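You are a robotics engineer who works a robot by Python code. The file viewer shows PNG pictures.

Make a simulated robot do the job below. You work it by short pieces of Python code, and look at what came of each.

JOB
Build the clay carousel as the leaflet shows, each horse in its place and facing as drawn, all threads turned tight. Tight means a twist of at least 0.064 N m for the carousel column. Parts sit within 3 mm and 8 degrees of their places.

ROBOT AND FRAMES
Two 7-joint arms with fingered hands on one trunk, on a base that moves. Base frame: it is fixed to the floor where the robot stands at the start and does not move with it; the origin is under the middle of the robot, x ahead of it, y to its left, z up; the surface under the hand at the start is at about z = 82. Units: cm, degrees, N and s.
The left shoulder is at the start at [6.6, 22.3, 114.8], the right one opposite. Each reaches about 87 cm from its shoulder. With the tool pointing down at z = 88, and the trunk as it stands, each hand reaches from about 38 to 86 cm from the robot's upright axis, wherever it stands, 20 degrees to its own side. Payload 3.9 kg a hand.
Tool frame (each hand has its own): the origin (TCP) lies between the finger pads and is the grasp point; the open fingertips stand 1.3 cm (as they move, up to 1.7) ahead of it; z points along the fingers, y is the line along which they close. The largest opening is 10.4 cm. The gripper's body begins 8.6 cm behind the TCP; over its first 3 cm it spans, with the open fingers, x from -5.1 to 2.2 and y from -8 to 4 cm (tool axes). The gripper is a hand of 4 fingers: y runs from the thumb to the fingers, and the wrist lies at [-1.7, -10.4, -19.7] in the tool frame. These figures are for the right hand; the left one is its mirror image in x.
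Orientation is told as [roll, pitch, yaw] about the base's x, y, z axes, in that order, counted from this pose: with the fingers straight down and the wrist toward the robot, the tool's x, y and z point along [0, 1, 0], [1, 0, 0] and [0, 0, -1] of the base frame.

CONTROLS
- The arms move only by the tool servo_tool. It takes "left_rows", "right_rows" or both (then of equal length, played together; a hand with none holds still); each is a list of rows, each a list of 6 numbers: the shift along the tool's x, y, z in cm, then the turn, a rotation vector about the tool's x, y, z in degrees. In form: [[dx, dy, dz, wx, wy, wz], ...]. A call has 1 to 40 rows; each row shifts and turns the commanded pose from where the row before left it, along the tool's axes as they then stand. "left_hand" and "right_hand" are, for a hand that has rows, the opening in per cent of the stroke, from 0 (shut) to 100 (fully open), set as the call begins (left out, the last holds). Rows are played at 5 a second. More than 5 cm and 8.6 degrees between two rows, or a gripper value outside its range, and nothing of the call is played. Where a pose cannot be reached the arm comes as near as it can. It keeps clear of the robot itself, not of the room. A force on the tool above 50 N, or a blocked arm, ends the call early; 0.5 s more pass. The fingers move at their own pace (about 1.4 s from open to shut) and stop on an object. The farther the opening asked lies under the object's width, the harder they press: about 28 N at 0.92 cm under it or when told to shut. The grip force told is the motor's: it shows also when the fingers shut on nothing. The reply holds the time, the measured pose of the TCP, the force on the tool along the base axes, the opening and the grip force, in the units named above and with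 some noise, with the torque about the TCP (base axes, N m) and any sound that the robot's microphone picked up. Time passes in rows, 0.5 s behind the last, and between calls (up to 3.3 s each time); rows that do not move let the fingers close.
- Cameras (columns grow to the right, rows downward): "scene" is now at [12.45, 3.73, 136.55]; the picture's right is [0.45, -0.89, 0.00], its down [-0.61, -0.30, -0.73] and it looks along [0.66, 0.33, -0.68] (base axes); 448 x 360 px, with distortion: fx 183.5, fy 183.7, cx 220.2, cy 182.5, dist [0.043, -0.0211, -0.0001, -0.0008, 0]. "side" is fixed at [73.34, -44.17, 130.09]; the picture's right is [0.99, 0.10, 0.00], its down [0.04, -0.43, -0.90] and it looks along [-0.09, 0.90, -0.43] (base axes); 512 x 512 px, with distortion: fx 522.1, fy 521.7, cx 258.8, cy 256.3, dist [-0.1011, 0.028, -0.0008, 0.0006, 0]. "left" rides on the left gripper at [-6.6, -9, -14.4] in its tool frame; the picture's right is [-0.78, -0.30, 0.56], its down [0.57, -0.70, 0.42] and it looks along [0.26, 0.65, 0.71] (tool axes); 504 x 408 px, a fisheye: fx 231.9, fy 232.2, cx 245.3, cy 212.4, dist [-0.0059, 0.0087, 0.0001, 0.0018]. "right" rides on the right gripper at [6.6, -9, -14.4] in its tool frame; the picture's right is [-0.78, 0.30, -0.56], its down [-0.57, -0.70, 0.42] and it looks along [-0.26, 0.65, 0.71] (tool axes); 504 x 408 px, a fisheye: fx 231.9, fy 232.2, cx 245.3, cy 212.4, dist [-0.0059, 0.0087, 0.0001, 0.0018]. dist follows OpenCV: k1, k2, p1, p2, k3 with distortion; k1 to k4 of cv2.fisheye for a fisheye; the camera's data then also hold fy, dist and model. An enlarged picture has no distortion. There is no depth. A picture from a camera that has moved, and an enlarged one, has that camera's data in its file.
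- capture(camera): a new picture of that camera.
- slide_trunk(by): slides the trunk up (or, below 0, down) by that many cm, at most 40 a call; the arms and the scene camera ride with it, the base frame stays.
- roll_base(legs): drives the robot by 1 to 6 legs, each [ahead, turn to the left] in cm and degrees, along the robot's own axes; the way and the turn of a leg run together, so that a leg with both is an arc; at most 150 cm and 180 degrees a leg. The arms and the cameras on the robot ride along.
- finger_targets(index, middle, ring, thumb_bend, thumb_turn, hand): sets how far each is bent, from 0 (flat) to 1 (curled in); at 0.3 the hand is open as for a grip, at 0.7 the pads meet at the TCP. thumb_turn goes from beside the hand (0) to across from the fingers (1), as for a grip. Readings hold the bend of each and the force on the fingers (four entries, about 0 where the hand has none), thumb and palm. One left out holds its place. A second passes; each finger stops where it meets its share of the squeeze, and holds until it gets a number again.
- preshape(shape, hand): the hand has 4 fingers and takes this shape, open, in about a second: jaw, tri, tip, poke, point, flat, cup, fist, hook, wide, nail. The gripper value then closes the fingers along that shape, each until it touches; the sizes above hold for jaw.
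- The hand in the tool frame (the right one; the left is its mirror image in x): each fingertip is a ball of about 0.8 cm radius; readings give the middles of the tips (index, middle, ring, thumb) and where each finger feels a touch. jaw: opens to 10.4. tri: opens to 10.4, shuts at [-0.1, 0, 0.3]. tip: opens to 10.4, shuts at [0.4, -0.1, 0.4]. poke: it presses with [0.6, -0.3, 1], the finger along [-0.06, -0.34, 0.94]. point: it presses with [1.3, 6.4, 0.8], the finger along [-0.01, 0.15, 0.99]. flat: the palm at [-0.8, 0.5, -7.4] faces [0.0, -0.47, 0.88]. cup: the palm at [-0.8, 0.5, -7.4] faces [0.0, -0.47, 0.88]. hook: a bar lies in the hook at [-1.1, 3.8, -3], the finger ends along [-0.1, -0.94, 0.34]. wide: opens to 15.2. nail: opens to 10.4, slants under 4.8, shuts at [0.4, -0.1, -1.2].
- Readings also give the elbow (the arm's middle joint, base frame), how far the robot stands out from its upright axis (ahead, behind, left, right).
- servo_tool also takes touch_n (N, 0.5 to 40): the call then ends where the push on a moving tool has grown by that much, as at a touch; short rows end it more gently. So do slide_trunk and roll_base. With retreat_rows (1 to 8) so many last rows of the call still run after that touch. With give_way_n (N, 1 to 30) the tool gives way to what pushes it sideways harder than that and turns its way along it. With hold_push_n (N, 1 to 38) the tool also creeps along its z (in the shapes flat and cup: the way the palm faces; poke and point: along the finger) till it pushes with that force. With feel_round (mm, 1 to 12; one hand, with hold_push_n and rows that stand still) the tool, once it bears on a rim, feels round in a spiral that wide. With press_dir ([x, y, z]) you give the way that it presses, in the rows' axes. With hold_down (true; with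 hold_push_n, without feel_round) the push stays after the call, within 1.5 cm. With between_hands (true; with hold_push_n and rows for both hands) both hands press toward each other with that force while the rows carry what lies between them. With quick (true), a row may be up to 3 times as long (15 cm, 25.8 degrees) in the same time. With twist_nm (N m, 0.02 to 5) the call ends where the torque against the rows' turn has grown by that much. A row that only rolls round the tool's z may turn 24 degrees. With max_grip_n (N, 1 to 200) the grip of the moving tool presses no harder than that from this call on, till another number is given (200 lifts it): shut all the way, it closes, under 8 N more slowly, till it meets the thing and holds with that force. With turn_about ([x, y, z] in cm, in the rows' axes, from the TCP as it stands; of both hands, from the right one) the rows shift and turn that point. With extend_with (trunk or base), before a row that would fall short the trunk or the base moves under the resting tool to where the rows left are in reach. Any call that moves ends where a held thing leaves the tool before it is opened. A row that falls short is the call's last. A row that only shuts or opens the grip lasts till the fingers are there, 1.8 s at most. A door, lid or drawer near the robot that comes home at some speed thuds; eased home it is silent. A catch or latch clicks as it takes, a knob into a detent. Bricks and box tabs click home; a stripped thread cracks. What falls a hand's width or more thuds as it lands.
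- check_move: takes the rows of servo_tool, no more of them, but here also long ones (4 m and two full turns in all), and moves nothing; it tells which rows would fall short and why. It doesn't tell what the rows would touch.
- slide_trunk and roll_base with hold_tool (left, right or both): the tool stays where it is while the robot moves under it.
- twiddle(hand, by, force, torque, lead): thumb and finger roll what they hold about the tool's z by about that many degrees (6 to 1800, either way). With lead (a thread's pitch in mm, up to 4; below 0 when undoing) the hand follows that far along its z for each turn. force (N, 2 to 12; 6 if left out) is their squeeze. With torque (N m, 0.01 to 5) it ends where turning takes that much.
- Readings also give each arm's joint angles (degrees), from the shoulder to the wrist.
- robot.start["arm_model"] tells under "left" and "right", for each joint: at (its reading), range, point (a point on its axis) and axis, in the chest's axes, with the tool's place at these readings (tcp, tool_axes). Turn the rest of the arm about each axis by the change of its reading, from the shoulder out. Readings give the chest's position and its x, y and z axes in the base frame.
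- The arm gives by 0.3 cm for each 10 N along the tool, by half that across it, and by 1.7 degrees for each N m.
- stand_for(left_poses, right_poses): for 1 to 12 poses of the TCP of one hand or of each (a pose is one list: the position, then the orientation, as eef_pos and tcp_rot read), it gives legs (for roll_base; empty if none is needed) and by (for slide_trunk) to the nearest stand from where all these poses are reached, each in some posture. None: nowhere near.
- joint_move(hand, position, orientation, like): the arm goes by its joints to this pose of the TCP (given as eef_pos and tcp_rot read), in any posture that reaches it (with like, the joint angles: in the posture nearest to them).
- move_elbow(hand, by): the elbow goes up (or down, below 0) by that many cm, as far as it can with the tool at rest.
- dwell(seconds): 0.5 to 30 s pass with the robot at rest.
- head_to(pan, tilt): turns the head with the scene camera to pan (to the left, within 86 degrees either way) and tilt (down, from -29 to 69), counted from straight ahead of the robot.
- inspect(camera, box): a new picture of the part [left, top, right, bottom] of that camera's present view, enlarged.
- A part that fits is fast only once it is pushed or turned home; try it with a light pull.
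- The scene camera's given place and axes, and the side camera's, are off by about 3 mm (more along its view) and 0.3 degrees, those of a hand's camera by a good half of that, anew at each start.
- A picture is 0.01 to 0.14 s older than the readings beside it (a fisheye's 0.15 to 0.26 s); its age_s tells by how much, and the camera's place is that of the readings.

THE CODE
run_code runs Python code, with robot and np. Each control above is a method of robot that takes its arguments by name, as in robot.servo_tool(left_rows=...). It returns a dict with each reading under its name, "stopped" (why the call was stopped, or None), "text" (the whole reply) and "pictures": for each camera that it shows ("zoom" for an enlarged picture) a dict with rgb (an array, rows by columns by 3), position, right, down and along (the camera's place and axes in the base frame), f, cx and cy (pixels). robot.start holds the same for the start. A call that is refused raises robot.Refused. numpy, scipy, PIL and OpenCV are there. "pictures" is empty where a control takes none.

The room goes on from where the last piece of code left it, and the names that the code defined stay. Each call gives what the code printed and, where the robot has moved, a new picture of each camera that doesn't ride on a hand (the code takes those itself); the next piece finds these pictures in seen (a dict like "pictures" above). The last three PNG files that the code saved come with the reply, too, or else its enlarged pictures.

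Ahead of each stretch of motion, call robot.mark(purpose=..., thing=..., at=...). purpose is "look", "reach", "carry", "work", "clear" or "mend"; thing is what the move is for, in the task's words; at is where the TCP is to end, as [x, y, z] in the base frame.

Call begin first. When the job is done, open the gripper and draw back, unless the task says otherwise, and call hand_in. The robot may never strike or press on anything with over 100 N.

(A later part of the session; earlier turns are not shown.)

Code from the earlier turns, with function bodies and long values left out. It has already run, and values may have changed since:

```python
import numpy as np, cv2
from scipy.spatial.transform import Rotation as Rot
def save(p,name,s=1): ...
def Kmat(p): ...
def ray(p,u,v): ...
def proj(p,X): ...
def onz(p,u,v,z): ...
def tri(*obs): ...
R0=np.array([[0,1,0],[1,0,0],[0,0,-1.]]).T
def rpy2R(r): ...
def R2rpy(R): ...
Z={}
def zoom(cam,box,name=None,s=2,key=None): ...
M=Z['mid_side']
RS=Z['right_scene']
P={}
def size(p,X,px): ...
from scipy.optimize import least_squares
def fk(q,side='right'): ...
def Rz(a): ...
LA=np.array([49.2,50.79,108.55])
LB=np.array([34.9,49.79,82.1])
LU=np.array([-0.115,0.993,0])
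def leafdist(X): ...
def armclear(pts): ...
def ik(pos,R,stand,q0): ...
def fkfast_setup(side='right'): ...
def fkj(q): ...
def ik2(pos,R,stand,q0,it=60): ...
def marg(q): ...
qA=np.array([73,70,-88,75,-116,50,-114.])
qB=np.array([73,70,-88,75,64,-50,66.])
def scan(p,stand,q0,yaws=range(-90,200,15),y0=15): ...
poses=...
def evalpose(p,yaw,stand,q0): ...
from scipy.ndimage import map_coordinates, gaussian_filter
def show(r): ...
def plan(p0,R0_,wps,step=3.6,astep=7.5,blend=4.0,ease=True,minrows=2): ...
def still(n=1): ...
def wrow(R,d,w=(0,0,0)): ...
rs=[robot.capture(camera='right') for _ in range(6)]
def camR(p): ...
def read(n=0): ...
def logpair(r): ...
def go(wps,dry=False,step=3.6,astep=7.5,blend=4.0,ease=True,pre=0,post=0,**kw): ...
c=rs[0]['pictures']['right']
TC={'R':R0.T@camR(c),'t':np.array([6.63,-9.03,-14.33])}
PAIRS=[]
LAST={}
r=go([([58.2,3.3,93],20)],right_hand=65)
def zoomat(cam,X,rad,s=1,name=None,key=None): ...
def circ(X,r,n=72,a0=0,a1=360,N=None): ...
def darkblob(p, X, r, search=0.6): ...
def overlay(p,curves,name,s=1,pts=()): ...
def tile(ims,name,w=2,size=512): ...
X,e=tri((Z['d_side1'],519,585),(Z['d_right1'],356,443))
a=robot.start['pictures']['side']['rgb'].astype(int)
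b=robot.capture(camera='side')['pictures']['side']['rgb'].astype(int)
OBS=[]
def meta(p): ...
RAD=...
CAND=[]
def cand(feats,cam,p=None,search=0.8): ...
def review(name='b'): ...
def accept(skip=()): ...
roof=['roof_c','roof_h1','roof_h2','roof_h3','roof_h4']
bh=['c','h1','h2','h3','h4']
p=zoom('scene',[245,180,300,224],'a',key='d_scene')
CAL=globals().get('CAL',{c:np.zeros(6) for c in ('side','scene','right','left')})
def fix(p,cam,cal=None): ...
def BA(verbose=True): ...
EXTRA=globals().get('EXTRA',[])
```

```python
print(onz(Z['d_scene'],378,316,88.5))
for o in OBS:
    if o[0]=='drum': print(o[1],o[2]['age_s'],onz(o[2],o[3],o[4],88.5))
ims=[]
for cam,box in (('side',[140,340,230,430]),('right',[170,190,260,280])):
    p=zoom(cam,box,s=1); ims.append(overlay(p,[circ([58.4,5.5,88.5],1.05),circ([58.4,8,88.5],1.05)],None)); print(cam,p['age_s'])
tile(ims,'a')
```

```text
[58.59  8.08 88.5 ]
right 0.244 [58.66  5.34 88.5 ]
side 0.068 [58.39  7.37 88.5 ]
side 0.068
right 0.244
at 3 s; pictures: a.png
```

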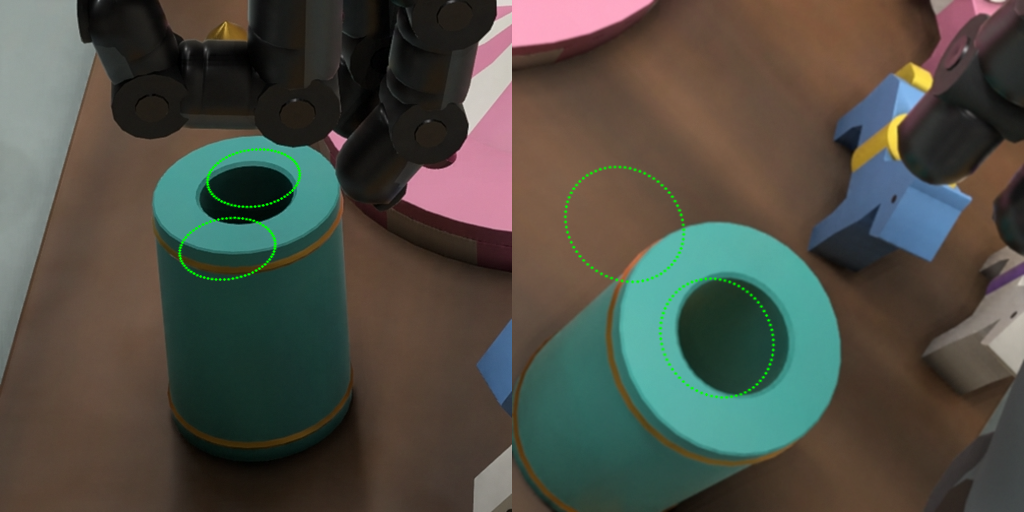

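```python
OBS[:]=[o for o in OBS if o[0]!='drum']
r=robot.dwell(seconds=0.8); show(r); logpair(r)
ims=[]
for cam in ('side','right','scene'):
    p=zoomat(cam,[58.6,8.5,87],6); Z['d_'+cam]=p; ims.append(p['rgb']); print(cam,p['age_s'])
    c,rr,e=darkblob(p,[58.6,8.5,88.5],1.03,2.0); print(onz(p,*c,88.5),rr,e)
tile(ims,'a',w=3,size=400)
```

```text
stop: None | t 3.6 | pos [58.03  3.24 93.09] rot [-0.2 -0.1 20.2] | F [-0.1  1.  -0.1] M [0. 0. 0.] | w 6.61 gf 0.0
   q [  81.3   45.2  -72.8   92.5 -117.2   62.2 -129.5] elb [ 35.82 -33.34 116.74] chest z 114.73 ff [0.0, 0.1, 0.0, 0.1, 0.0, 0.1]
side 0.071
[58.39  7.63 88.5 ] 1.0713523682394388 0.019404726814973114
right 0.214
[58.79  7.51 88.5 ] 1.029664654776216 0.6433665521594616
scene 0.039
[58.62  8.07 88.5 ] 1.0483080818888362 0.052425634859094294
at 4 s; pictures: scene, side, a.png
```

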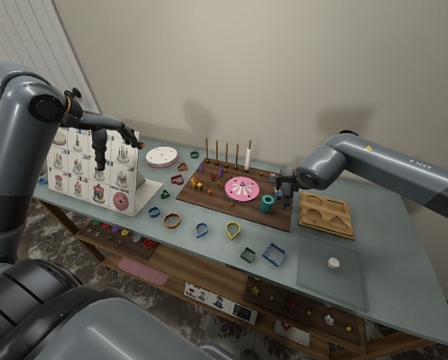

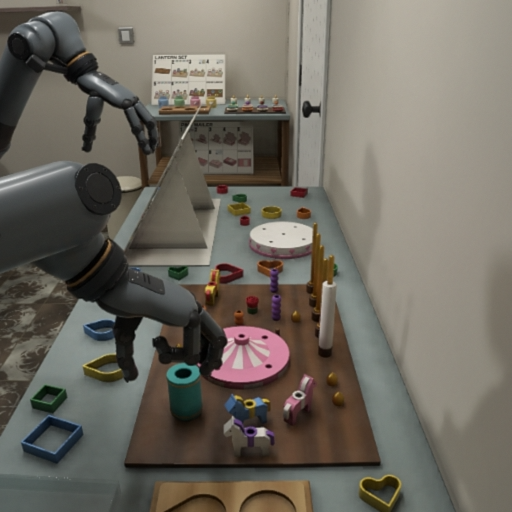

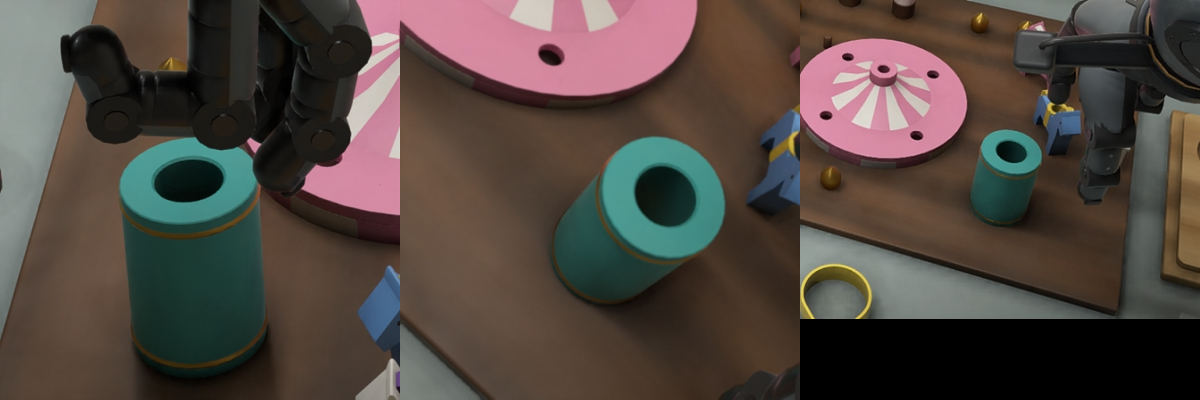

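```python
OBS[:]=[o for o in OBS if not (o[1]=='right' and o[2]['position'][2]<110)]
P['drum']=np.array([58.5,7.6,88.8])
cand(roof+['drum','pink','orangeB','purpleB'],'right',search=1.0); cand(['drum'],'side'); cand(['drum'],'scene'); review('a')
for c in CAL: CAL[c]=np.zeros(6)
accept(); BA()
print(np.mean([a for a,b in PAIRS],0), [np.degrees(Rot.from_matrix(b@TC['R'].T).as_rotvec()) for a,b in PAIRS])
```

```text
side [-0.08  0.18  0.94  0.12  0.12  0.09] +- [0.15 0.18 0.21 0.12 0.12 0.12]
scene [ 0.32 -0.04 -0.03 -0.01  0.15  0.01] +- [0.17 0.16 0.21 0.12 0.12 0.11]
right [-0.04 -0.09 -0.24  0.02  0.03 -0.07] +- [0.12 0.1  0.14 0.09 0.11 0.11]
rms 0.006 worst [('pink', 'scene', np.float64(0.015)), ('roof_h2', 'scene', np.float64(0.015)), ('roof_h3', 'scene', np.float64(0.014)), ('purpleB', 'scene', np.float64(0.01)), ('roof_c', 'side', np.float64(0.008))]
   blue [67.09  5.89 86.1 ] [0.07 0.11 0.18]
   c [68.03 63.23 84.75] [0.15 0.3  0.22]
   drum [58.61  7.6  88.77] [0.07 0.1  0.16]
   h1 [63.51 65.68 84.75] [0.16 0.31 0.22]
   h2 [70.48 67.71 84.76] [0.17 0.32 0.23]
   h3 [72.56 60.79 84.73] [0.15 0.29 0.22]
   h4 [65.58 58.67 84.75] [0.15 0.28 0.21]
   orangeB [62.68 28.84 85.1 ] [0.09 0.17 0.18]
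   pink [73.04  8.06 86.11] [0.08 0.11 0.18]
   purpleA [67.64 40.17 87.29] [0.11 0.2  0.19]
   purpleB [68.68 30.74 87.27] [0.1  0.17 0.18]
   roof_c [64.4  19.21 87.01] [0.08 0.13 0.17]
   roof_h1 [60.23 22.21 84.22] [0.09 0.15 0.17]
   roof_h2 [67.41 23.38 84.2 ] [0.09 0.15 0.18]
   roof_h3 [68.58 16.21 84.18] [0.08 0.13 0.18]
   roof_h4 [61.4  15.05 84.2 ] [0.08 0.13 0.17]
   white [67.75  1.23 86.08] [0.07 0.1  0.18]
   yellow [56.98 36.   86.2 ] [0.11 0.19 0.18]
[  6.67  -9.   -14.29] [array([ 0.1 , -0.11, -0.11]), array([0.03, 0.17, 0.15]), array([0.04, 0.11, 0.1 ])]
at 4 s; pictures: a.png
```

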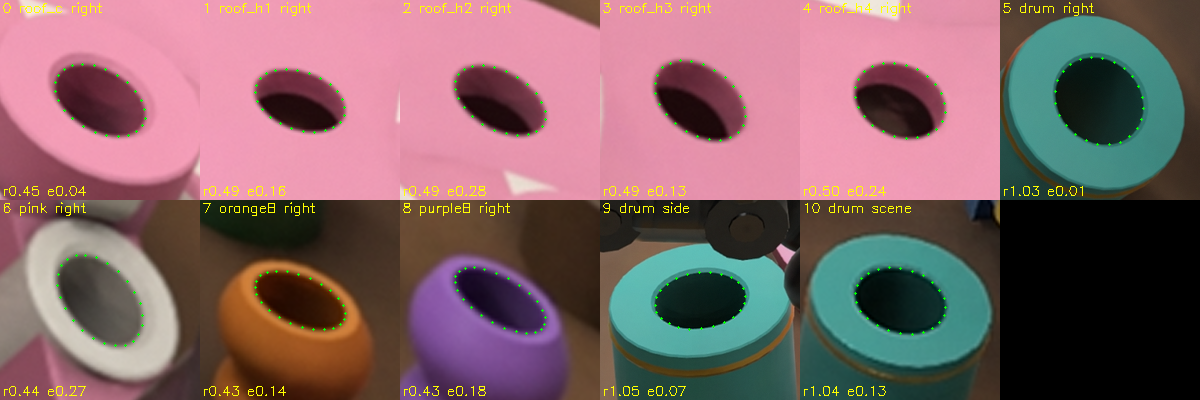

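```python
def updT():
    TC['t']=np.mean([a for a,b in PAIRS],0); TC['R']=Rot.from_matrix([b for a,b in PAIRS]+[TC0]*4).mean().as_matrix()
TC0=TC['R'].copy()
robot.mark(purpose='reach',thing='teal drum',at=[58.52,7.57,87.3])
r=go([([58.52,7.57,91.3],20),([58.52,7.57,87.3],20)],step=2.4,blend=1.5)
p=zoomat('scene',P['drum'],5); c,rr,e=darkblob(fix(p,'scene'),P['drum'],1.03,1.0); print('drum now',onz(fix(p,'scene'),*c,P['drum'][2]),rr,e)
tile([p['rgb'],zoomat('side',P['drum'],6)['rgb'],zoomat('right',P['drum'],6)['rgb']],'a',w=3,size=400)
```

```text
stop: None | t 5.1 | pos [58.8   7.56 87.52] rot [-0.2  0.  20.3] | F [-0.5 -0.2  0.3] M [ 0.01  0.04 -0.03] | w 6.61 gf 0.0
   q [  79.7   35.   -76.2   84.  -122.8   59.1 -126.2] elb [ 37.01 -29.02 114.09] chest z 114.73 ff [0.1, 0.0, 0.1, 0.0, 0.0, 0.1]
   >> right joints allow a turn about the tool's z of: [110.0, -30.0]
   now [58.88  7.47 87.56] [-0.19 -0.08 20.18]
drum now [57.28  6.89 88.77] 0.996397930660829 2.158933525253945
at 5 s; pictures: scene, side, a.png
```

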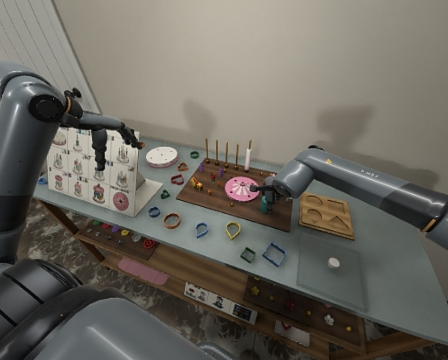

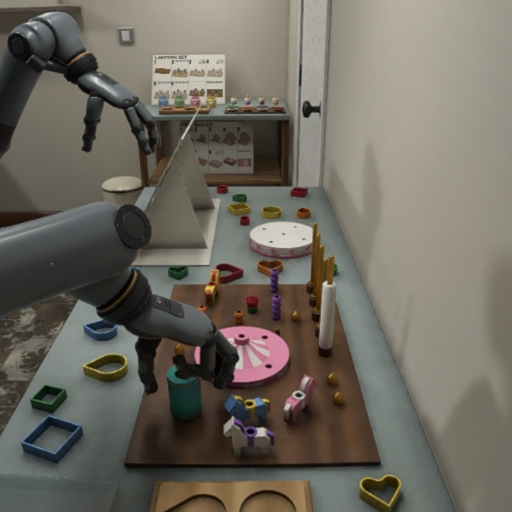

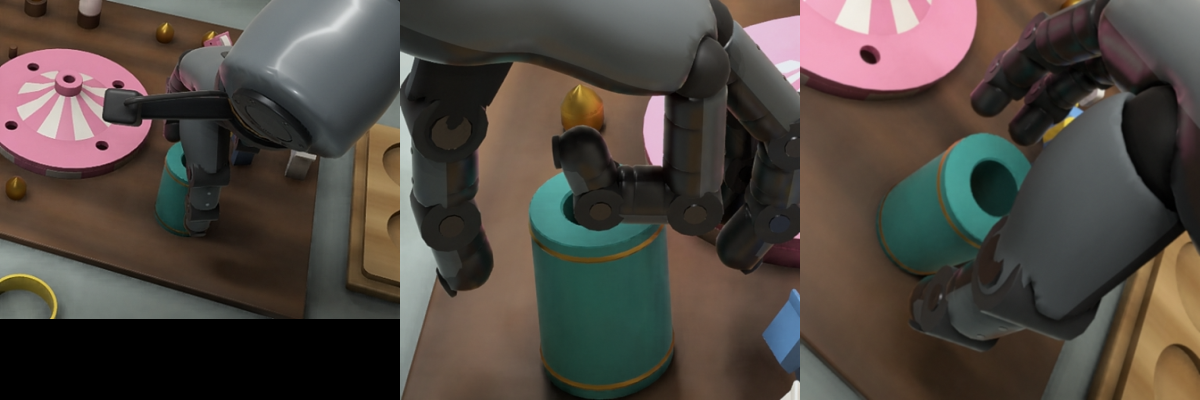

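```python
p,R,_=read()
d=np.array([58.52,7.57,87.35])-p
r=robot.servo_tool(right_rows=[wrow(R,d)]+still(4),right_hand=0,max_grip_n=10); show(r); logpair(r)
print(r['right_fingertips'],r['right_bend'],{k:v for k,v in r.items() if 'touch' in k})
p,R,_=read(); print(p,R2rpy(R))
ims=[]
for cam in ('side','right','scene'):
    q=fix(zoomat(cam,[58.6,7.6,86.5],5),cam); ims.append(overlay(q,[circ(P['drum']+[0,0,.05],2.18),circ(P['drum']-[0,0,5.9],2.18)],None))
tile(ims,'a',w=2,size=512)
```

```text
stop: None | t 6.6 | pos [58.37  7.58 87.25] rot [-0.2 -0.1 20.2] | F [0.7 0.2 1. ] M [-0.02  0.    0.05] | w 3.59 gf 4.8
   q [  79.6   35.1  -76.4   84.7 -123.3   59.3 -125.4] elb [ 37.3  -29.12 113.75] chest z 114.73 ff [0.9, 1.4, 0.0, 0.0, 2.0, 0.0]
   >> right joints allow a turn about the tool's z of: [110.0, -30.0]
[[0.97, 2.41, 0.25], [-1.17, 2.37, 0.38], [-3.03, -0.67, -5.37], [0.03, -2.91, 0.35]] [0.58, 0.57, 0.95, 0.55, 1.0] {'right_touch': [[0.63, 1.71, 0.36], [-0.98, 1.82, 0.35], None, [-0.13, -2.2, 0.33]]}
[58.44  7.51 87.35] [-0.16 -0.08 20.03]
at 7 s; pictures: scene, side, a.png
```

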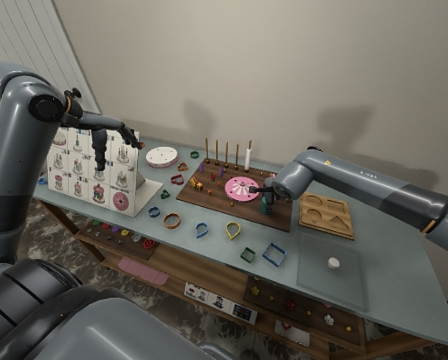

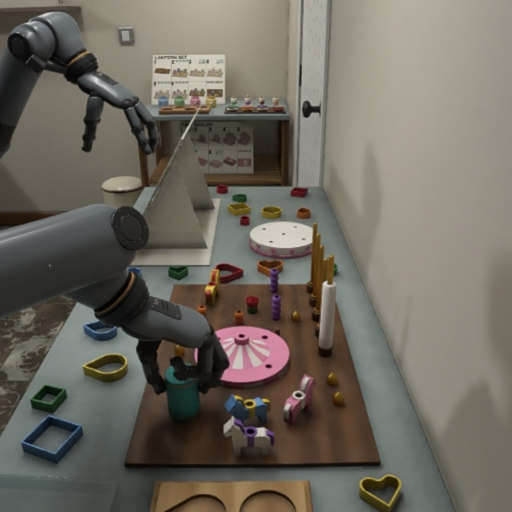

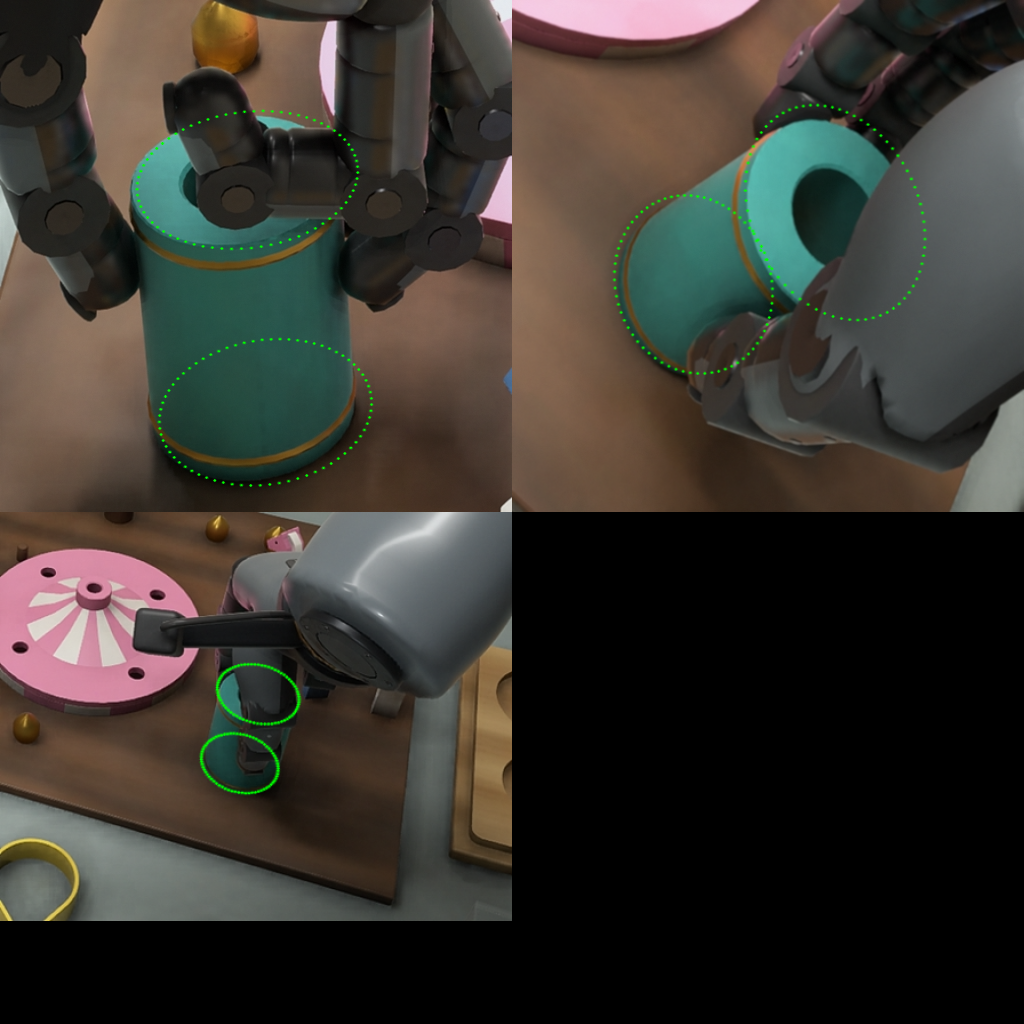

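```python
robot.mark(purpose='carry',thing='teal drum',at=[62,-8,110])
r=go([([58.44,7.5,96],20),([62,-8,110],0)],pre=2,post=1)
print(r['right_fingertips'],r['right_touch'])
robot.mark(purpose='look',thing='the way to the carousel base',at=[62,-8,110])
r=robot.head_to(pan=86,tilt=35); show(r)
save(robot.capture(camera='scene')['pictures']['scene'],'a.png',2)
p,R,_=read()
tile([zoomat('side',p-[0,0,1.5],6,key='dh_side')['rgb'],zoomat('right',p-[0,0,1.5],5,key='dh_right')['rgb']],'b')
```

```text
stop: None | t 9.7 | pos [ 61.87  -7.95 109.91] rot [0.3 0.3 0.2] | F [-0.2 -0.7 -1.2] M [-0.02  0.    0.03] | w 3.39 gf 10.4
   q [  92.    58.9  -64.9   88.2 -105.3   79.4 -129.7] elb [ 32.39 -37.95 123.96] chest z 114.73 ff [3.6, 5.0, 0.0, 0.0, 8.6, 0.0]
   >> right joints allow a turn about the tool's z of: [110.0, -30.0]
   now [ 61.99  -7.9  109.96] [0.29 0.07 0.23]
[[0.9, 2.28, 0.33], [-1.17, 2.37, 0.38], [-3.0, -0.47, -6.47], [0.04, -2.68, 0.29]] [[0.66, 1.81, 0.42], [-0.93, 1.89, 0.33], None, [-0.08, -2.04, 0.32]]
stop: None | t 11.4 | pos [ 62.08  -7.89 109.91] rot [ 0.3  0.2 -0.3] | F [ 0.2  0.7 -0.5] M [-0.01 -0.01 -0.01] | w 3.39 gf 9.9
   q [  92.2   58.8  -65.    88.1 -105.4   79.7 -129.2] elb [ 32.46 -37.4  123.87] chest z 114.73 ff [3.5, 5.3, 0.0, 0.0, 8.5, 0.1]
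at 11 s; pictures: scene, side, a.png, b.png
```

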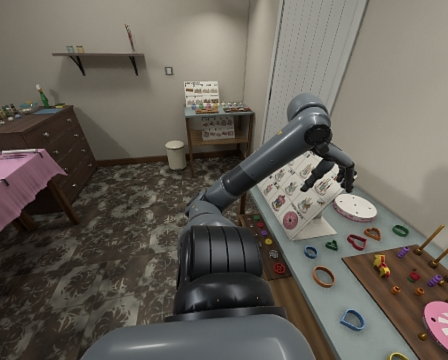

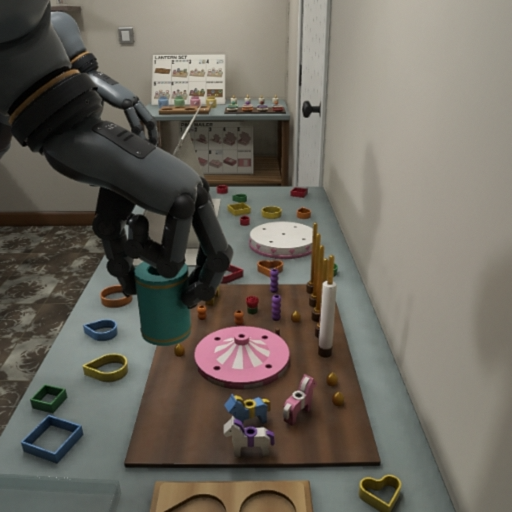

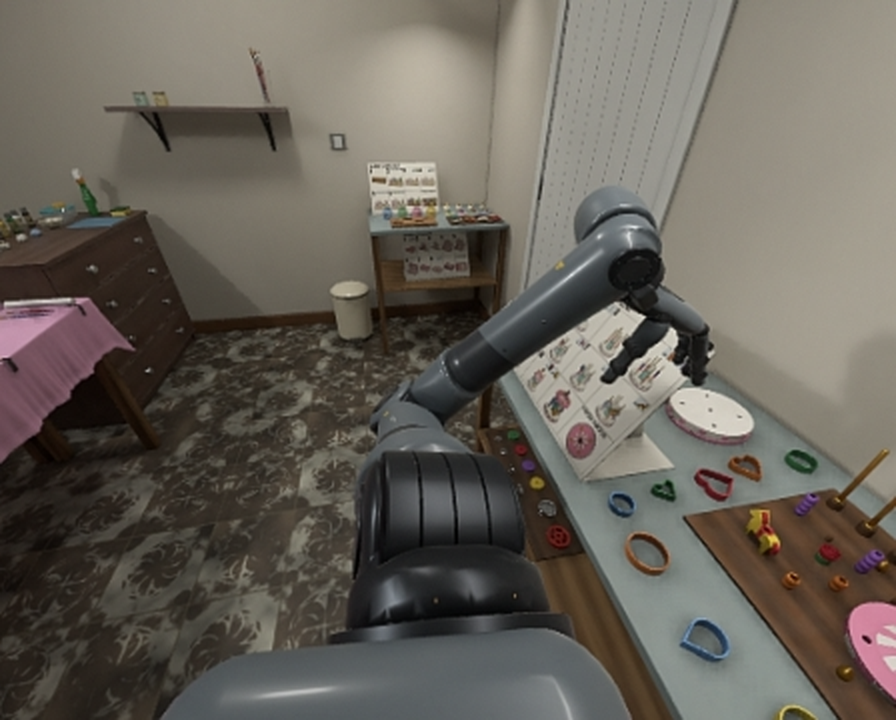

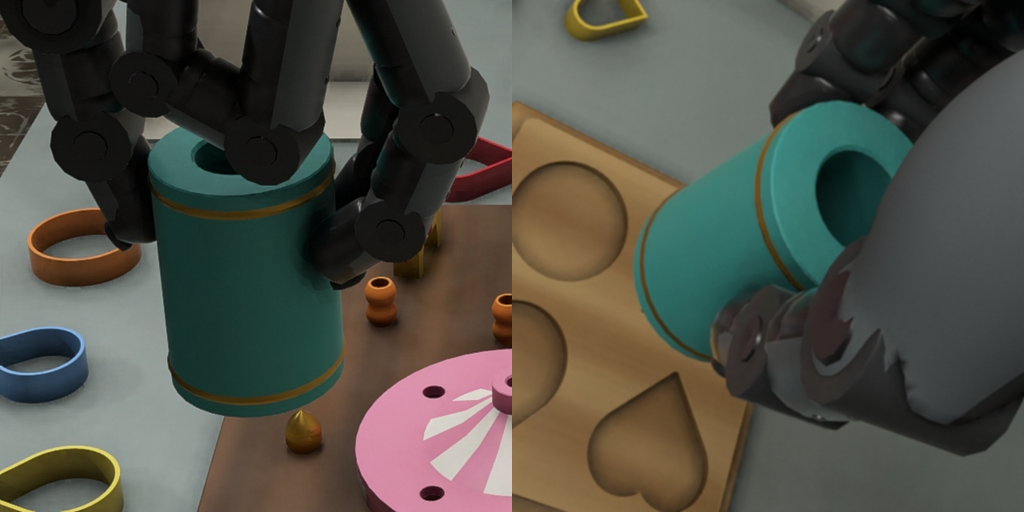

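```python
def cand(feats,cam,p=None,search=0.5):
    for f in feats:
        q=p if p is not None else zoomat(cam,P[f],2.5)
        try: c,rr,res=darkblob(fix(q,cam),P[f],RAD[f],search)
        except Exception as ex: print(f,cam,ex); continue
        CAND.append((f,cam,q,c,rr,res))
cand(bh+['yellow','purpleA','purpleB','orangeB'],'scene'); review('a')
robot.mark(purpose='carry',thing='teal drum',at=[52,70,118])
r=robot.slide_trunk(by=8); show(r); print(r['left_eef_pos'])
r=robot.roll_base(legs=[[0,89],[35,0],[0,-47]]); show(r); print(r['robot x, y, heading'],r['left_eef_pos'],r['chest position'],r['chest axes'])
r=robot.head_to(pan=-18,tilt=42); show(r)
```

```text
stop: None | t 12.9 | pos [ 61.98  -7.86 117.73] rot [ 0.3  0.2 -0.3] | F [ 0.2  0.4 -1.1] M [-0.02  0.01 -0.03] | w 3.39 gf 9.8
   q [  91.3   58.5  -63.9   88.1 -106.1   80.2 -129.3] elb [ 32.63 -37.47 131.59] chest z 122.65 ff [3.7, 5.1, 0.0, 0.1, 8.7, 0.1]
[38.11, 47.22, 115.49]
stop: stopped in leg 3: the robot was blocked (the scanner: something stands in the base's way); the commanded pose is now the measured one | t 24.5 | pos [ 38.46  85.59 117.75] rot [ 0.3  0.2 60.6] | F [ 0.1  0.4 -0.5] M [ 0.    0.03 -0.03] | w 3.4 gf 10.0
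   q [  91.3   58.5  -63.9   88.2 -106.1   80.2 -129.3] elb [ 49.87  45.49 131.48] chest z 122.64 ff [3.3, 4.6, 0.1, 0.0, 7.9, 0.0]
   >> stops so far: 1
   >> stopped in leg 3: the robot was blocked (the scanner: something stands in the base's way); the commanded pose is now the measured one
[1.43, 35.01, 60.8] [-21.32, 91.62, 115.53] [1.34, 35.39, 122.64] [[0.486, 0.874, -0.0002], [-0.874, 0.486, -0.0001], [0.0, 0.0002, 1.0]]
stop: None | t 26.7 | pos [ 38.47  85.59 117.75] rot [ 0.3  0.2 60.6] | F [-0.2 -0.1 -0.6] M [0.03 0.   0.01] | w 3.4 gf 10.5
   q [  91.3   58.5  -63.9   88.2 -106.1   80.2 -129.3] elb [ 49.87  45.49 131.48] chest z 122.64 ff [3.4, 4.7, 0.1, 0.0, 7.9, 0.0]
   >> stops so far: 1
at 27 s; pictures: scene, side, a.png
```

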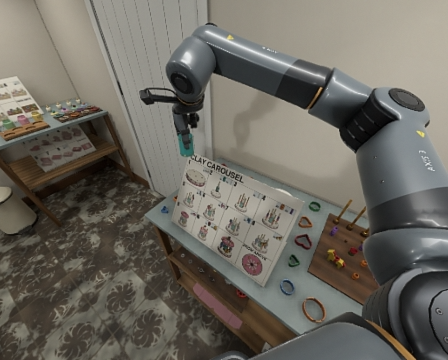

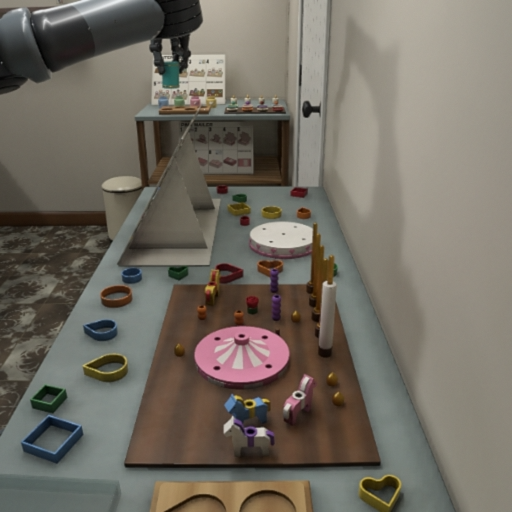

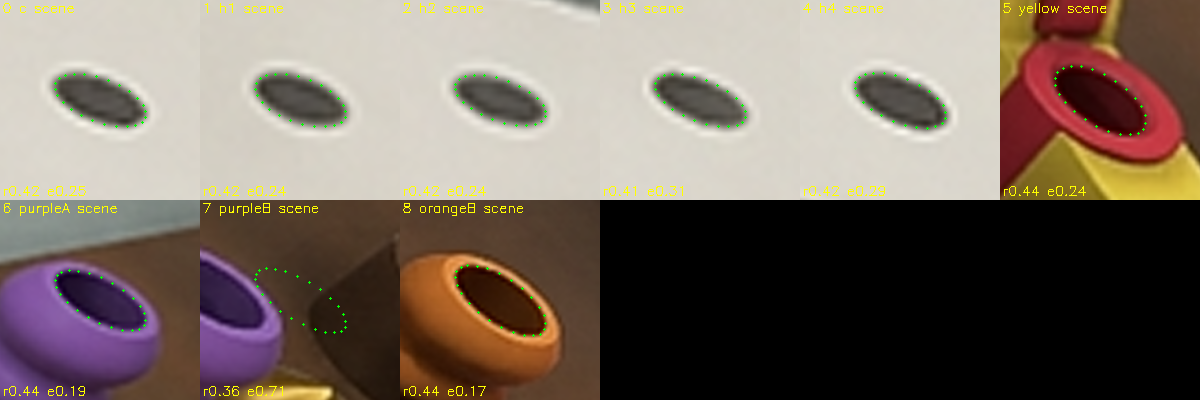

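```python
accept(skip=[7])
# rectified leaflet mosaic from the scene camera
vv=(LB-LA); Lv=np.linalg.norm(vv); vv/=Lv
def leafpt(a,b): return LA+LU*(42-a)+vv*b   # a from the left, b from the top
ppc=36; out=np.zeros((int(31*ppc),int(43*ppc),3),np.uint8)
for i in range(4):
  for j in range(3):
    a0,a1=i*10.75,(i+1)*10.75; b0,b1=j*31/3,(j+1)*31/3
    full=robot.capture(camera='scene')['pictures']['scene']
    uv=proj(full,[leafpt(a,b) for a in (a0,a1) for b in (b0,b1)])
    q=zoom('scene',[int(uv[:,0].min()-4),int(uv[:,1].min()-4),int(uv[:,0].max()+5),int(uv[:,1].max()+5)],s=1)
    xs=np.arange(int(a0*ppc),int(a1*ppc)); ys=np.arange(int(b0*ppc),int(b1*ppc)); A_,B_=np.meshgrid(xs/ppc,ys/ppc)
    m=proj(q,LA+LU*(42-A_.ravel())[:,None]+vv*B_.ravel()[:,None]).reshape(len(ys),len(xs),2).astype(np.float32)
    out[ys[0]:ys[-1]+1,xs[0]:xs[-1]+1]=cv2.remap(q['rgb'],m[...,0],m[...,1],cv2.INTER_CUBIC)
save(out,'a.png')
print(' '*20+' '.join('%5s'%k for k in poses))
for stand in [(1.3,35.3,61,8),(1.3,35.3,61,14),(1.3,35.3,61,20),(-2,31,45,8),(-2,31,45,14),(-2,30,61,8),(-2,30,61,14)]:
    o=[]
    for k,(p,yaw) in poses.items():
        q,e,pts=evalpose(p,yaw,stand,qB); o.append('%d/%d'%(marg(q),min(9,armclear(pts))) if e<0.1 else 'x')
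    print('%-20s'%str(stand)+' '.join('%5s'%s for s in o))
```

```text
drum   col pole1   cen cenhi    h2    h3    h1  h1hi    h4   w96  w-84  b-65  b115  p-15  p165    y0  y180  finD  finB   orA
(1.3, 35.3, 61, 8)      x  13/9  22/9  38/6  29/9  50/9  29/6  33/8  28/9  29/7     x  22/9  15/9     x     x     x   3/9  28/9     x  12/9     x
(1.3, 35.3, 61, 14)  39/9  26/9  30/9  46/6  28/9  57/9  33/6  33/8  30/9  38/7     x  15/9   3/9     x     x     x  13/9  31/9  50/9     x     x
(1.3, 35.3, 61, 20)  45/9  36/9  40/9  55/6  30/9  62/9  37/6  17/8  37/9  48/7     x  14/9  11/9     x  10/9     x  24/9  49/9  52/9     x   6/9
(-2, 31, 45, 8)       6/9  38/9  44/9  66/4  52/9  53/5  32/0     x     x  53/7  29/9  27/9  29/9  25/9  36/9     x  15/9  24/9  43/9     x  26/9
(-2, 31, 45, 14)     31/9  46/9  49/9  66/4  56/9  41/5  23/1     x     x  59/7  28/9  25/9  28/9  24/9  48/9     x  24/9  26/9  54/9  14/9  33/9
(-2, 30, 61, 8)         x  22/9  32/9  52/5  43/9  68/7  30/3     x  19/9  41/7     x  24/9  20/9     x   5/9     x   8/9  30/9     x     x   3/9
(-2, 30, 61, 14)     34/9  31/9  39/9  60/5  43/9  66/7  34/3     x  21/9  48/7     x  19/9  13/9     x     x     x  18/9  36/9  51/9     x     x
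at 27 s; pictures: a.png
```

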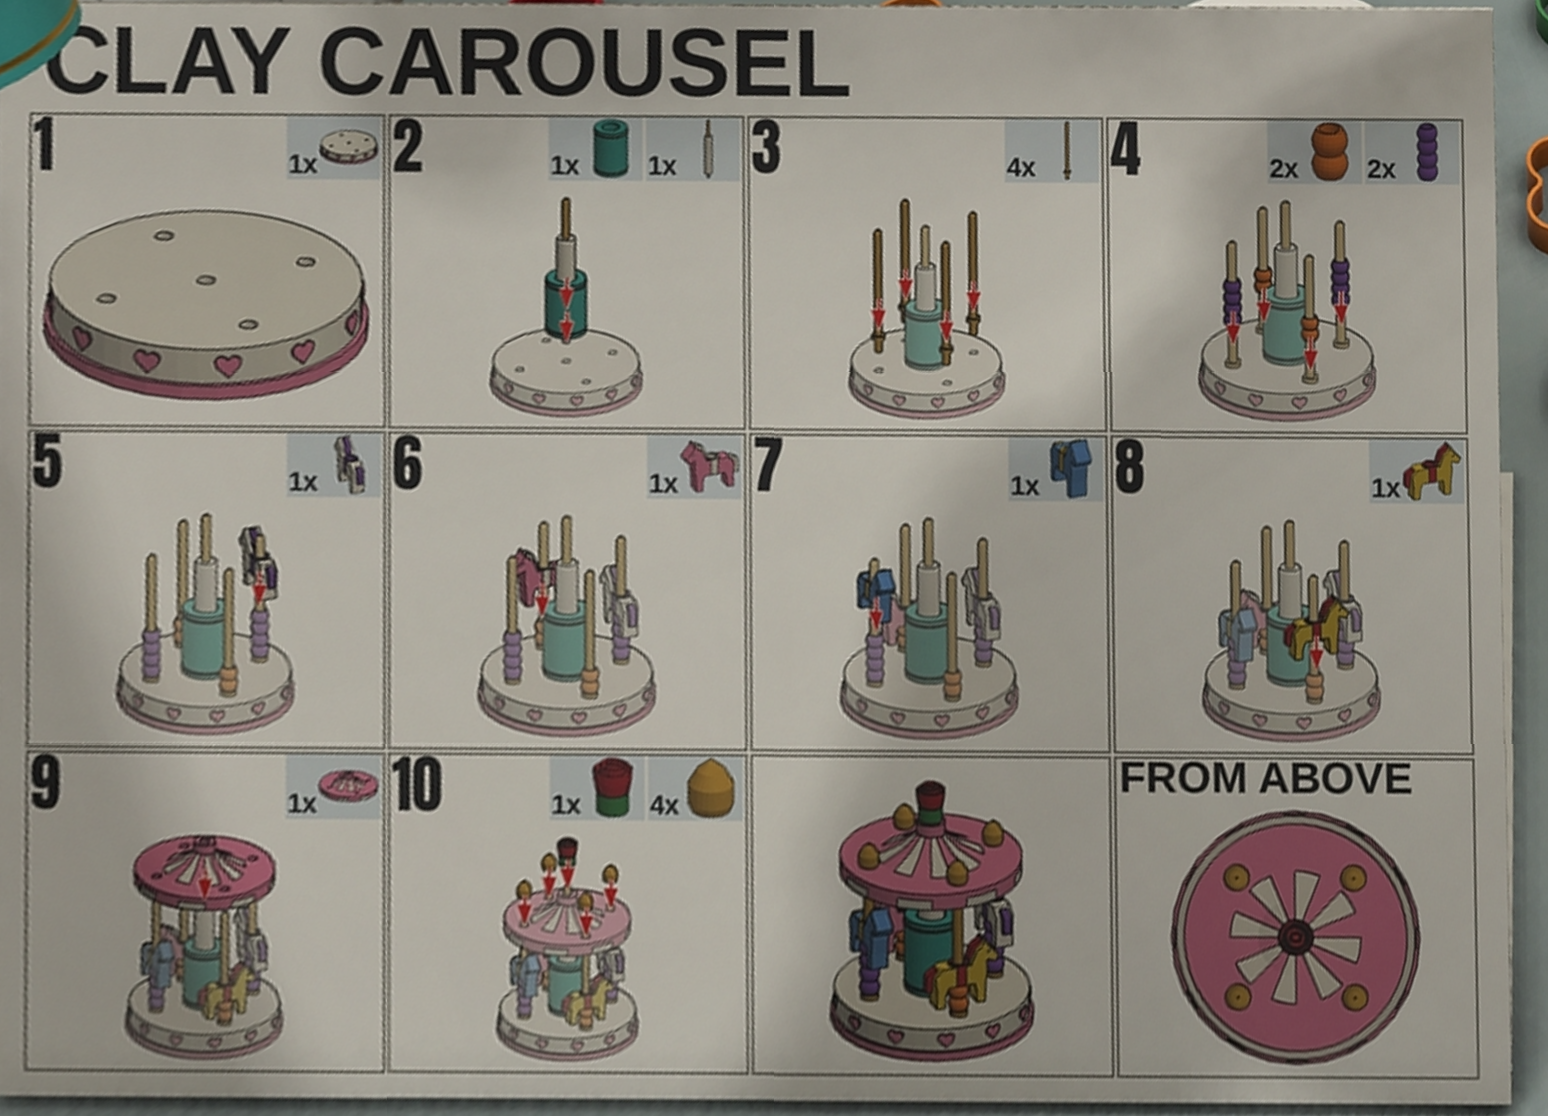

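```python
BA(False); print({k:v.round(2) for k,v in CAL.items()}, P['c'])
def Rtool(yaw,lean=0):
    # lean>0: the hand leans to its ring-finger side
    return rpy2R([0,0,yaw])@Rot.from_euler('y',lean,degrees=True).as_matrix()
print(Rtool(0,15)@np.array([0,0,-1.]))
rs_=np.random.RandomState(0)
seeds=[qA,qB]+[np.r_[s,w] for s in ([10,120,-90,90],[70,70,-90,70],[-30,100,-30,80],[40,60,-40,80]) for w in ([-110,50,-110],[70,-50,70],[-110,-50,-110],[70,50,70],[0,40,0],[0,-40,0])]
def best(p,R,stand):
    b=(-1,None,None)
    for s in seeds[::2]+seeds[1::4]:
        q,e,pts=ik2(p,R,stand,s,35)
        if e<0.1 and marg(q)>b[0] and pts[3][2]>104: b=(marg(q),q,armclear(pts))
        if b[0]>25: break
    return b
def hp(xy,z,yaw): return [xy[0]-1.8*np.cos(np.radians(yaw+90)),xy[1]-1.8*np.sin(np.radians(yaw+90)),z],yaw
hs={'h1@152':hp(P['h1'],90,152),'h1hi':hp(P['h1'],99,152),'h1@-28':hp(P['h1'],90,-28),'h2@62':hp(P['h2'],90,62),'h3@-28':hp(P['h3'],90,-28),'h3hi':hp(P['h3'],99,-28),'h4@62':hp(P['h4'],90,62),
'w96':hp(P['white'],85.5,96),'w-84':hp(P['white'],85.5,-84),'b-65':hp(P['blue'],85.5,-65),'b115':hp(P['blue'],85.5,115),'p-15':hp(P['pink'],85.5,-15),'p165':hp(P['pink'],85.5,165),'y0':hp(P['yellow'],85.5,0),'y180':hp(P['yellow'],85.5,180)}
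print(' '*22+' '.join('%6s'%k for k in hs))
for stand in [(1.3,35.3,61,8),(1.3,35.3,61,16),(0,33,50,8),(0,33,50,14),(-1,31,40,8),(1,33,25,8)]:
    o=[]
    for k,(p,yaw) in hs.items():
        m,q,cl=best(p,Rtool(yaw,12),stand); o.append('%d/%d'%(m,min(9,cl)) if m>0 else 'x')
    print('%-22s'%str(stand)+' '.join('%6s'%s for s in o))
```

```text
rms 0.01 worst [('h4', 'scene', np.float64(0.024)), ('h4', 'scene', np.float64(0.021)), ('h1', 'scene', np.float64(0.02)), ('roof_h3', 'right', np.float64(0.018)), ('roof_h2', 'scene', np.float64(0.018))]
{'side': array([-0.08,  0.04,  0.77,  0.08, -0.02, -0.11]), 'scene': array([ 0.25,  0.09, -0.59, -0.02, -0.04, -0.21]), 'right': array([-0.19, -0.03, -0.45,  0.16, -0.01, -0.27]), 'left': array([0., 0., 0., 0., 0., 0.])} [67.7  63.78 84.59]
[ 0.   -0.26  0.97]
                      h1@152   h1hi h1@-28  h2@62 h3@-28   h3hi  h4@62    w96   w-84   b-65   b115   p-15   p165     y0   y180
(1.3, 35.3, 61, 8)      16/4   15/9  35/-2   29/9   41/5   38/9   37/9      x   24/9   22/9      x   29/9      x    9/9   33/9
(1.3, 35.3, 61, 16)        x   17/9  38/-2   43/9   38/5   42/9   55/9      x   39/9   25/9      x   44/9      x   19/9   37/9
(0, 33, 50, 8)             x      x  38/-2   32/9   45/4   39/9   25/9      x   28/9   25/9   11/9   30/9      x   13/9   29/9
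(0, 33, 50, 14)            x      x  43/-2   29/9   43/4   43/9   33/9      x   39/9   34/9      x   29/9      x   21/9   27/9
(-1, 31, 40, 8)            x      x  41/-2      x   46/3   42/8   25/9      x   39/9   37/9      x   38/9      x   18/9   23/9
(1, 33, 25, 8)             x      x  34/-2      x   29/1   39/8   26/9      x   43/9   35/9      x   51/9      x   20/9   19/9
at 27 s; pictures: none, as the robot has not moved
```

```python
robot.mark(purpose='carry',thing='teal drum',at=[51,69,118])
r=robot.roll_base(legs=[[-3,0],[0,-17]]); show(r); print(r['robot x, y, heading'],r['chest position'],r['chest axes']); LAST['r']=r
def stand_now():
    r=LAST['r']; c=r['chest position']; a=r['chest axes'][0]
    return (c[0],c[1],np.degrees(np.arctan2(a[1],a[0])),c[2]-114.73)
print(stand_now())
p,R,_=read(); print(p,R2rpy(R))
for yaw in (30,45):
    _=go([([64,64.5,112],yaw),([67.7,63.8,100],yaw),([67.7,63.8,89.3],yaw)],dry=True)
```

```text
stop: None | t 29.1 | pos [ 49.82  70.25 117.72] rot [ 0.3  0.3 44. ] | F [-0.7  0.7 -1.6] M [-0.01  0.01  0.01] | w 3.4 gf 9.9
   q [  91.3   58.6  -63.9   88.2 -106.1   80.2 -129.3] elb [ 49.31  28.54 131.55] chest z 122.73 ff [3.4, 4.7, 0.1, 0.1, 8.0, 0.0]
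   >> stops so far: 1
[0.05, 33.13, 44.3] [0.06, 32.73, 122.73] [[0.716, 0.6981, 0.0001], [-0.6981, 0.716, -0.0001], [-0.0001, 0.0, 1.0]]
(0.06, 32.73, np.float64(44.27477570094075), 8.0)
[ 49.93  70.37 117.89] [ 0.27  0.22 43.89]
13 rows; every row is in reach
13 rows; every row is in reach
at 29 s; pictures: scene, side
```

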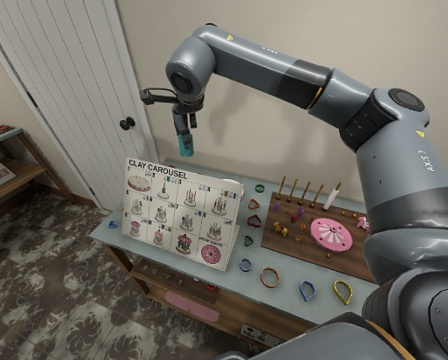

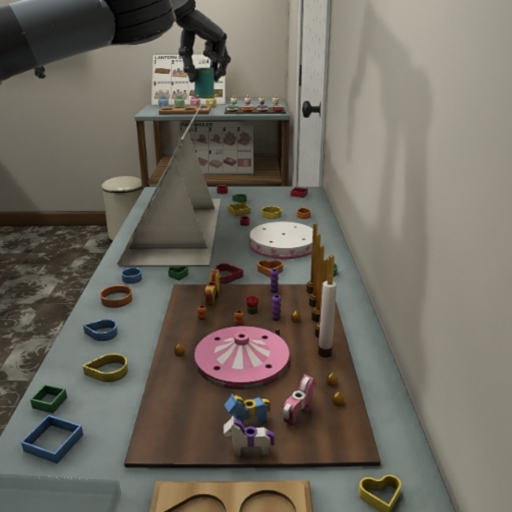

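```python
open('/workdir/h6.py','w').write('''
def walld(X): X=np.atleast_2d(X); return ((85.0-0.115*(X[:,1]-52))-X[:,0])*0.993
def simulate(pp,RR,verbose=True):
    st=stand_now(); q=np.array(LAST['r']['right_joint angles'],float); cl=99; cw=99; cc=99; mm=99
    for p,R in zip(pp,RR):
        q,e,pts=ik2(p,R,st,q,8)
        cam=p+R@np.array([6.6,-9,-14.4]); hand=np.array([p+R@np.array(v) for v in ([-1.7,-6,-14],[-1,0,-10],[0,0,-3])])
        cl=min(cl,armclear(pts),leafdist(hand).min()-4.5); cc=min(cc,leafdist(cam)[0]-2.5); mm=min(mm,marg(q))
        cw=min(cw,walld(pts[5])[0]-5,walld(cam)[0]-2.5,walld(hand).min()-5)
    if verbose: print('   sim: leaflet arm %.1f cam %.1f wall %.1f margin %.0f'%(cl,cc,cw,mm),q.round(0),'elb',pts[3].round(0))
    return min(cl,cc,cw)
def go(wps,dry=False,step=3.6,astep=7.5,blend=4.0,ease=True,pre=0,post=0,minclear=1.0,**kw):
    p,R,_=read()
    rows,pp,RR=plan(p,R,wps,step,astep,blend,ease)
    rows=still(pre)+rows+still(post)
    c=robot.check_move(right_rows=rows[:40]); t=c['text']; cl=simulate(pp,RR)
    if dry: print(len(rows),'rows;',t.split('\\n')[0]); return rows,pp,RR
    if 'every row is in reach' not in t: print('CHECK:',t); raise RuntimeError('unreachable')
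    assert cl>minclear,'too close'
    assert len(rows)<=40,len(rows)
    return servo(rows,**kw)
def servo(rows,**kw):
    r=robot.servo_tool(right_rows=rows,**kw); show(r); logpair(r); LAST['r']=r
    p,R,_=read(); print('   now',p,R2rpy(R))
    return r
''')
exec(open('/workdir/h6.py').read())
cand(roof+['yellow','purpleA','purpleB','orangeB'],'scene')
robot.mark(purpose='carry',thing='teal drum',at=[67.7,63.8,93])
r=go([([64,65,116],38),([67.7,63.8,105],35),([67.7,63.8,93],35)],post=1)
cand(['h1','h2','h4','c'],'right'); review('a')
p,R,_=read()
zoomat('side',[67.7,63.8,88.5],7,s=2,name='b',key='dp_side'); zoomat('right',[67.7,63.8,88],7,s=2,name='c',key='dp_right')
```

```text
sim: leaflet arm 5.8 cam 6.3 wall 10.4 margin 30 [  67.   60.  -72.   72. -117.   51. -135.] elb [ 51.  25. 121.]
stop: None | t 32.1 | pos [67.67 63.76 92.96] rot [ 0.1  0.  35.1] | F [-0.1  0.5 -0.5] M [0.   0.   0.05] | w 3.36 gf 10.3
   q [  66.9   60.   -71.1   71.7 -116.9   50.5 -134.8] elb [ 50.98  24.44 121.42] chest z 122.73 ff [3.7, 4.6, 0.1, 0.1, 8.1, 0.0]
   >> right joints allow a turn about the tool's z of: [90.0, -20.0]
   >> stops so far: 1
   now [67.58 63.9  92.91] [ 0.03 -0.18 35.25]
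at 32 s; pictures: scene, side, a.png, b.png, c.png
```

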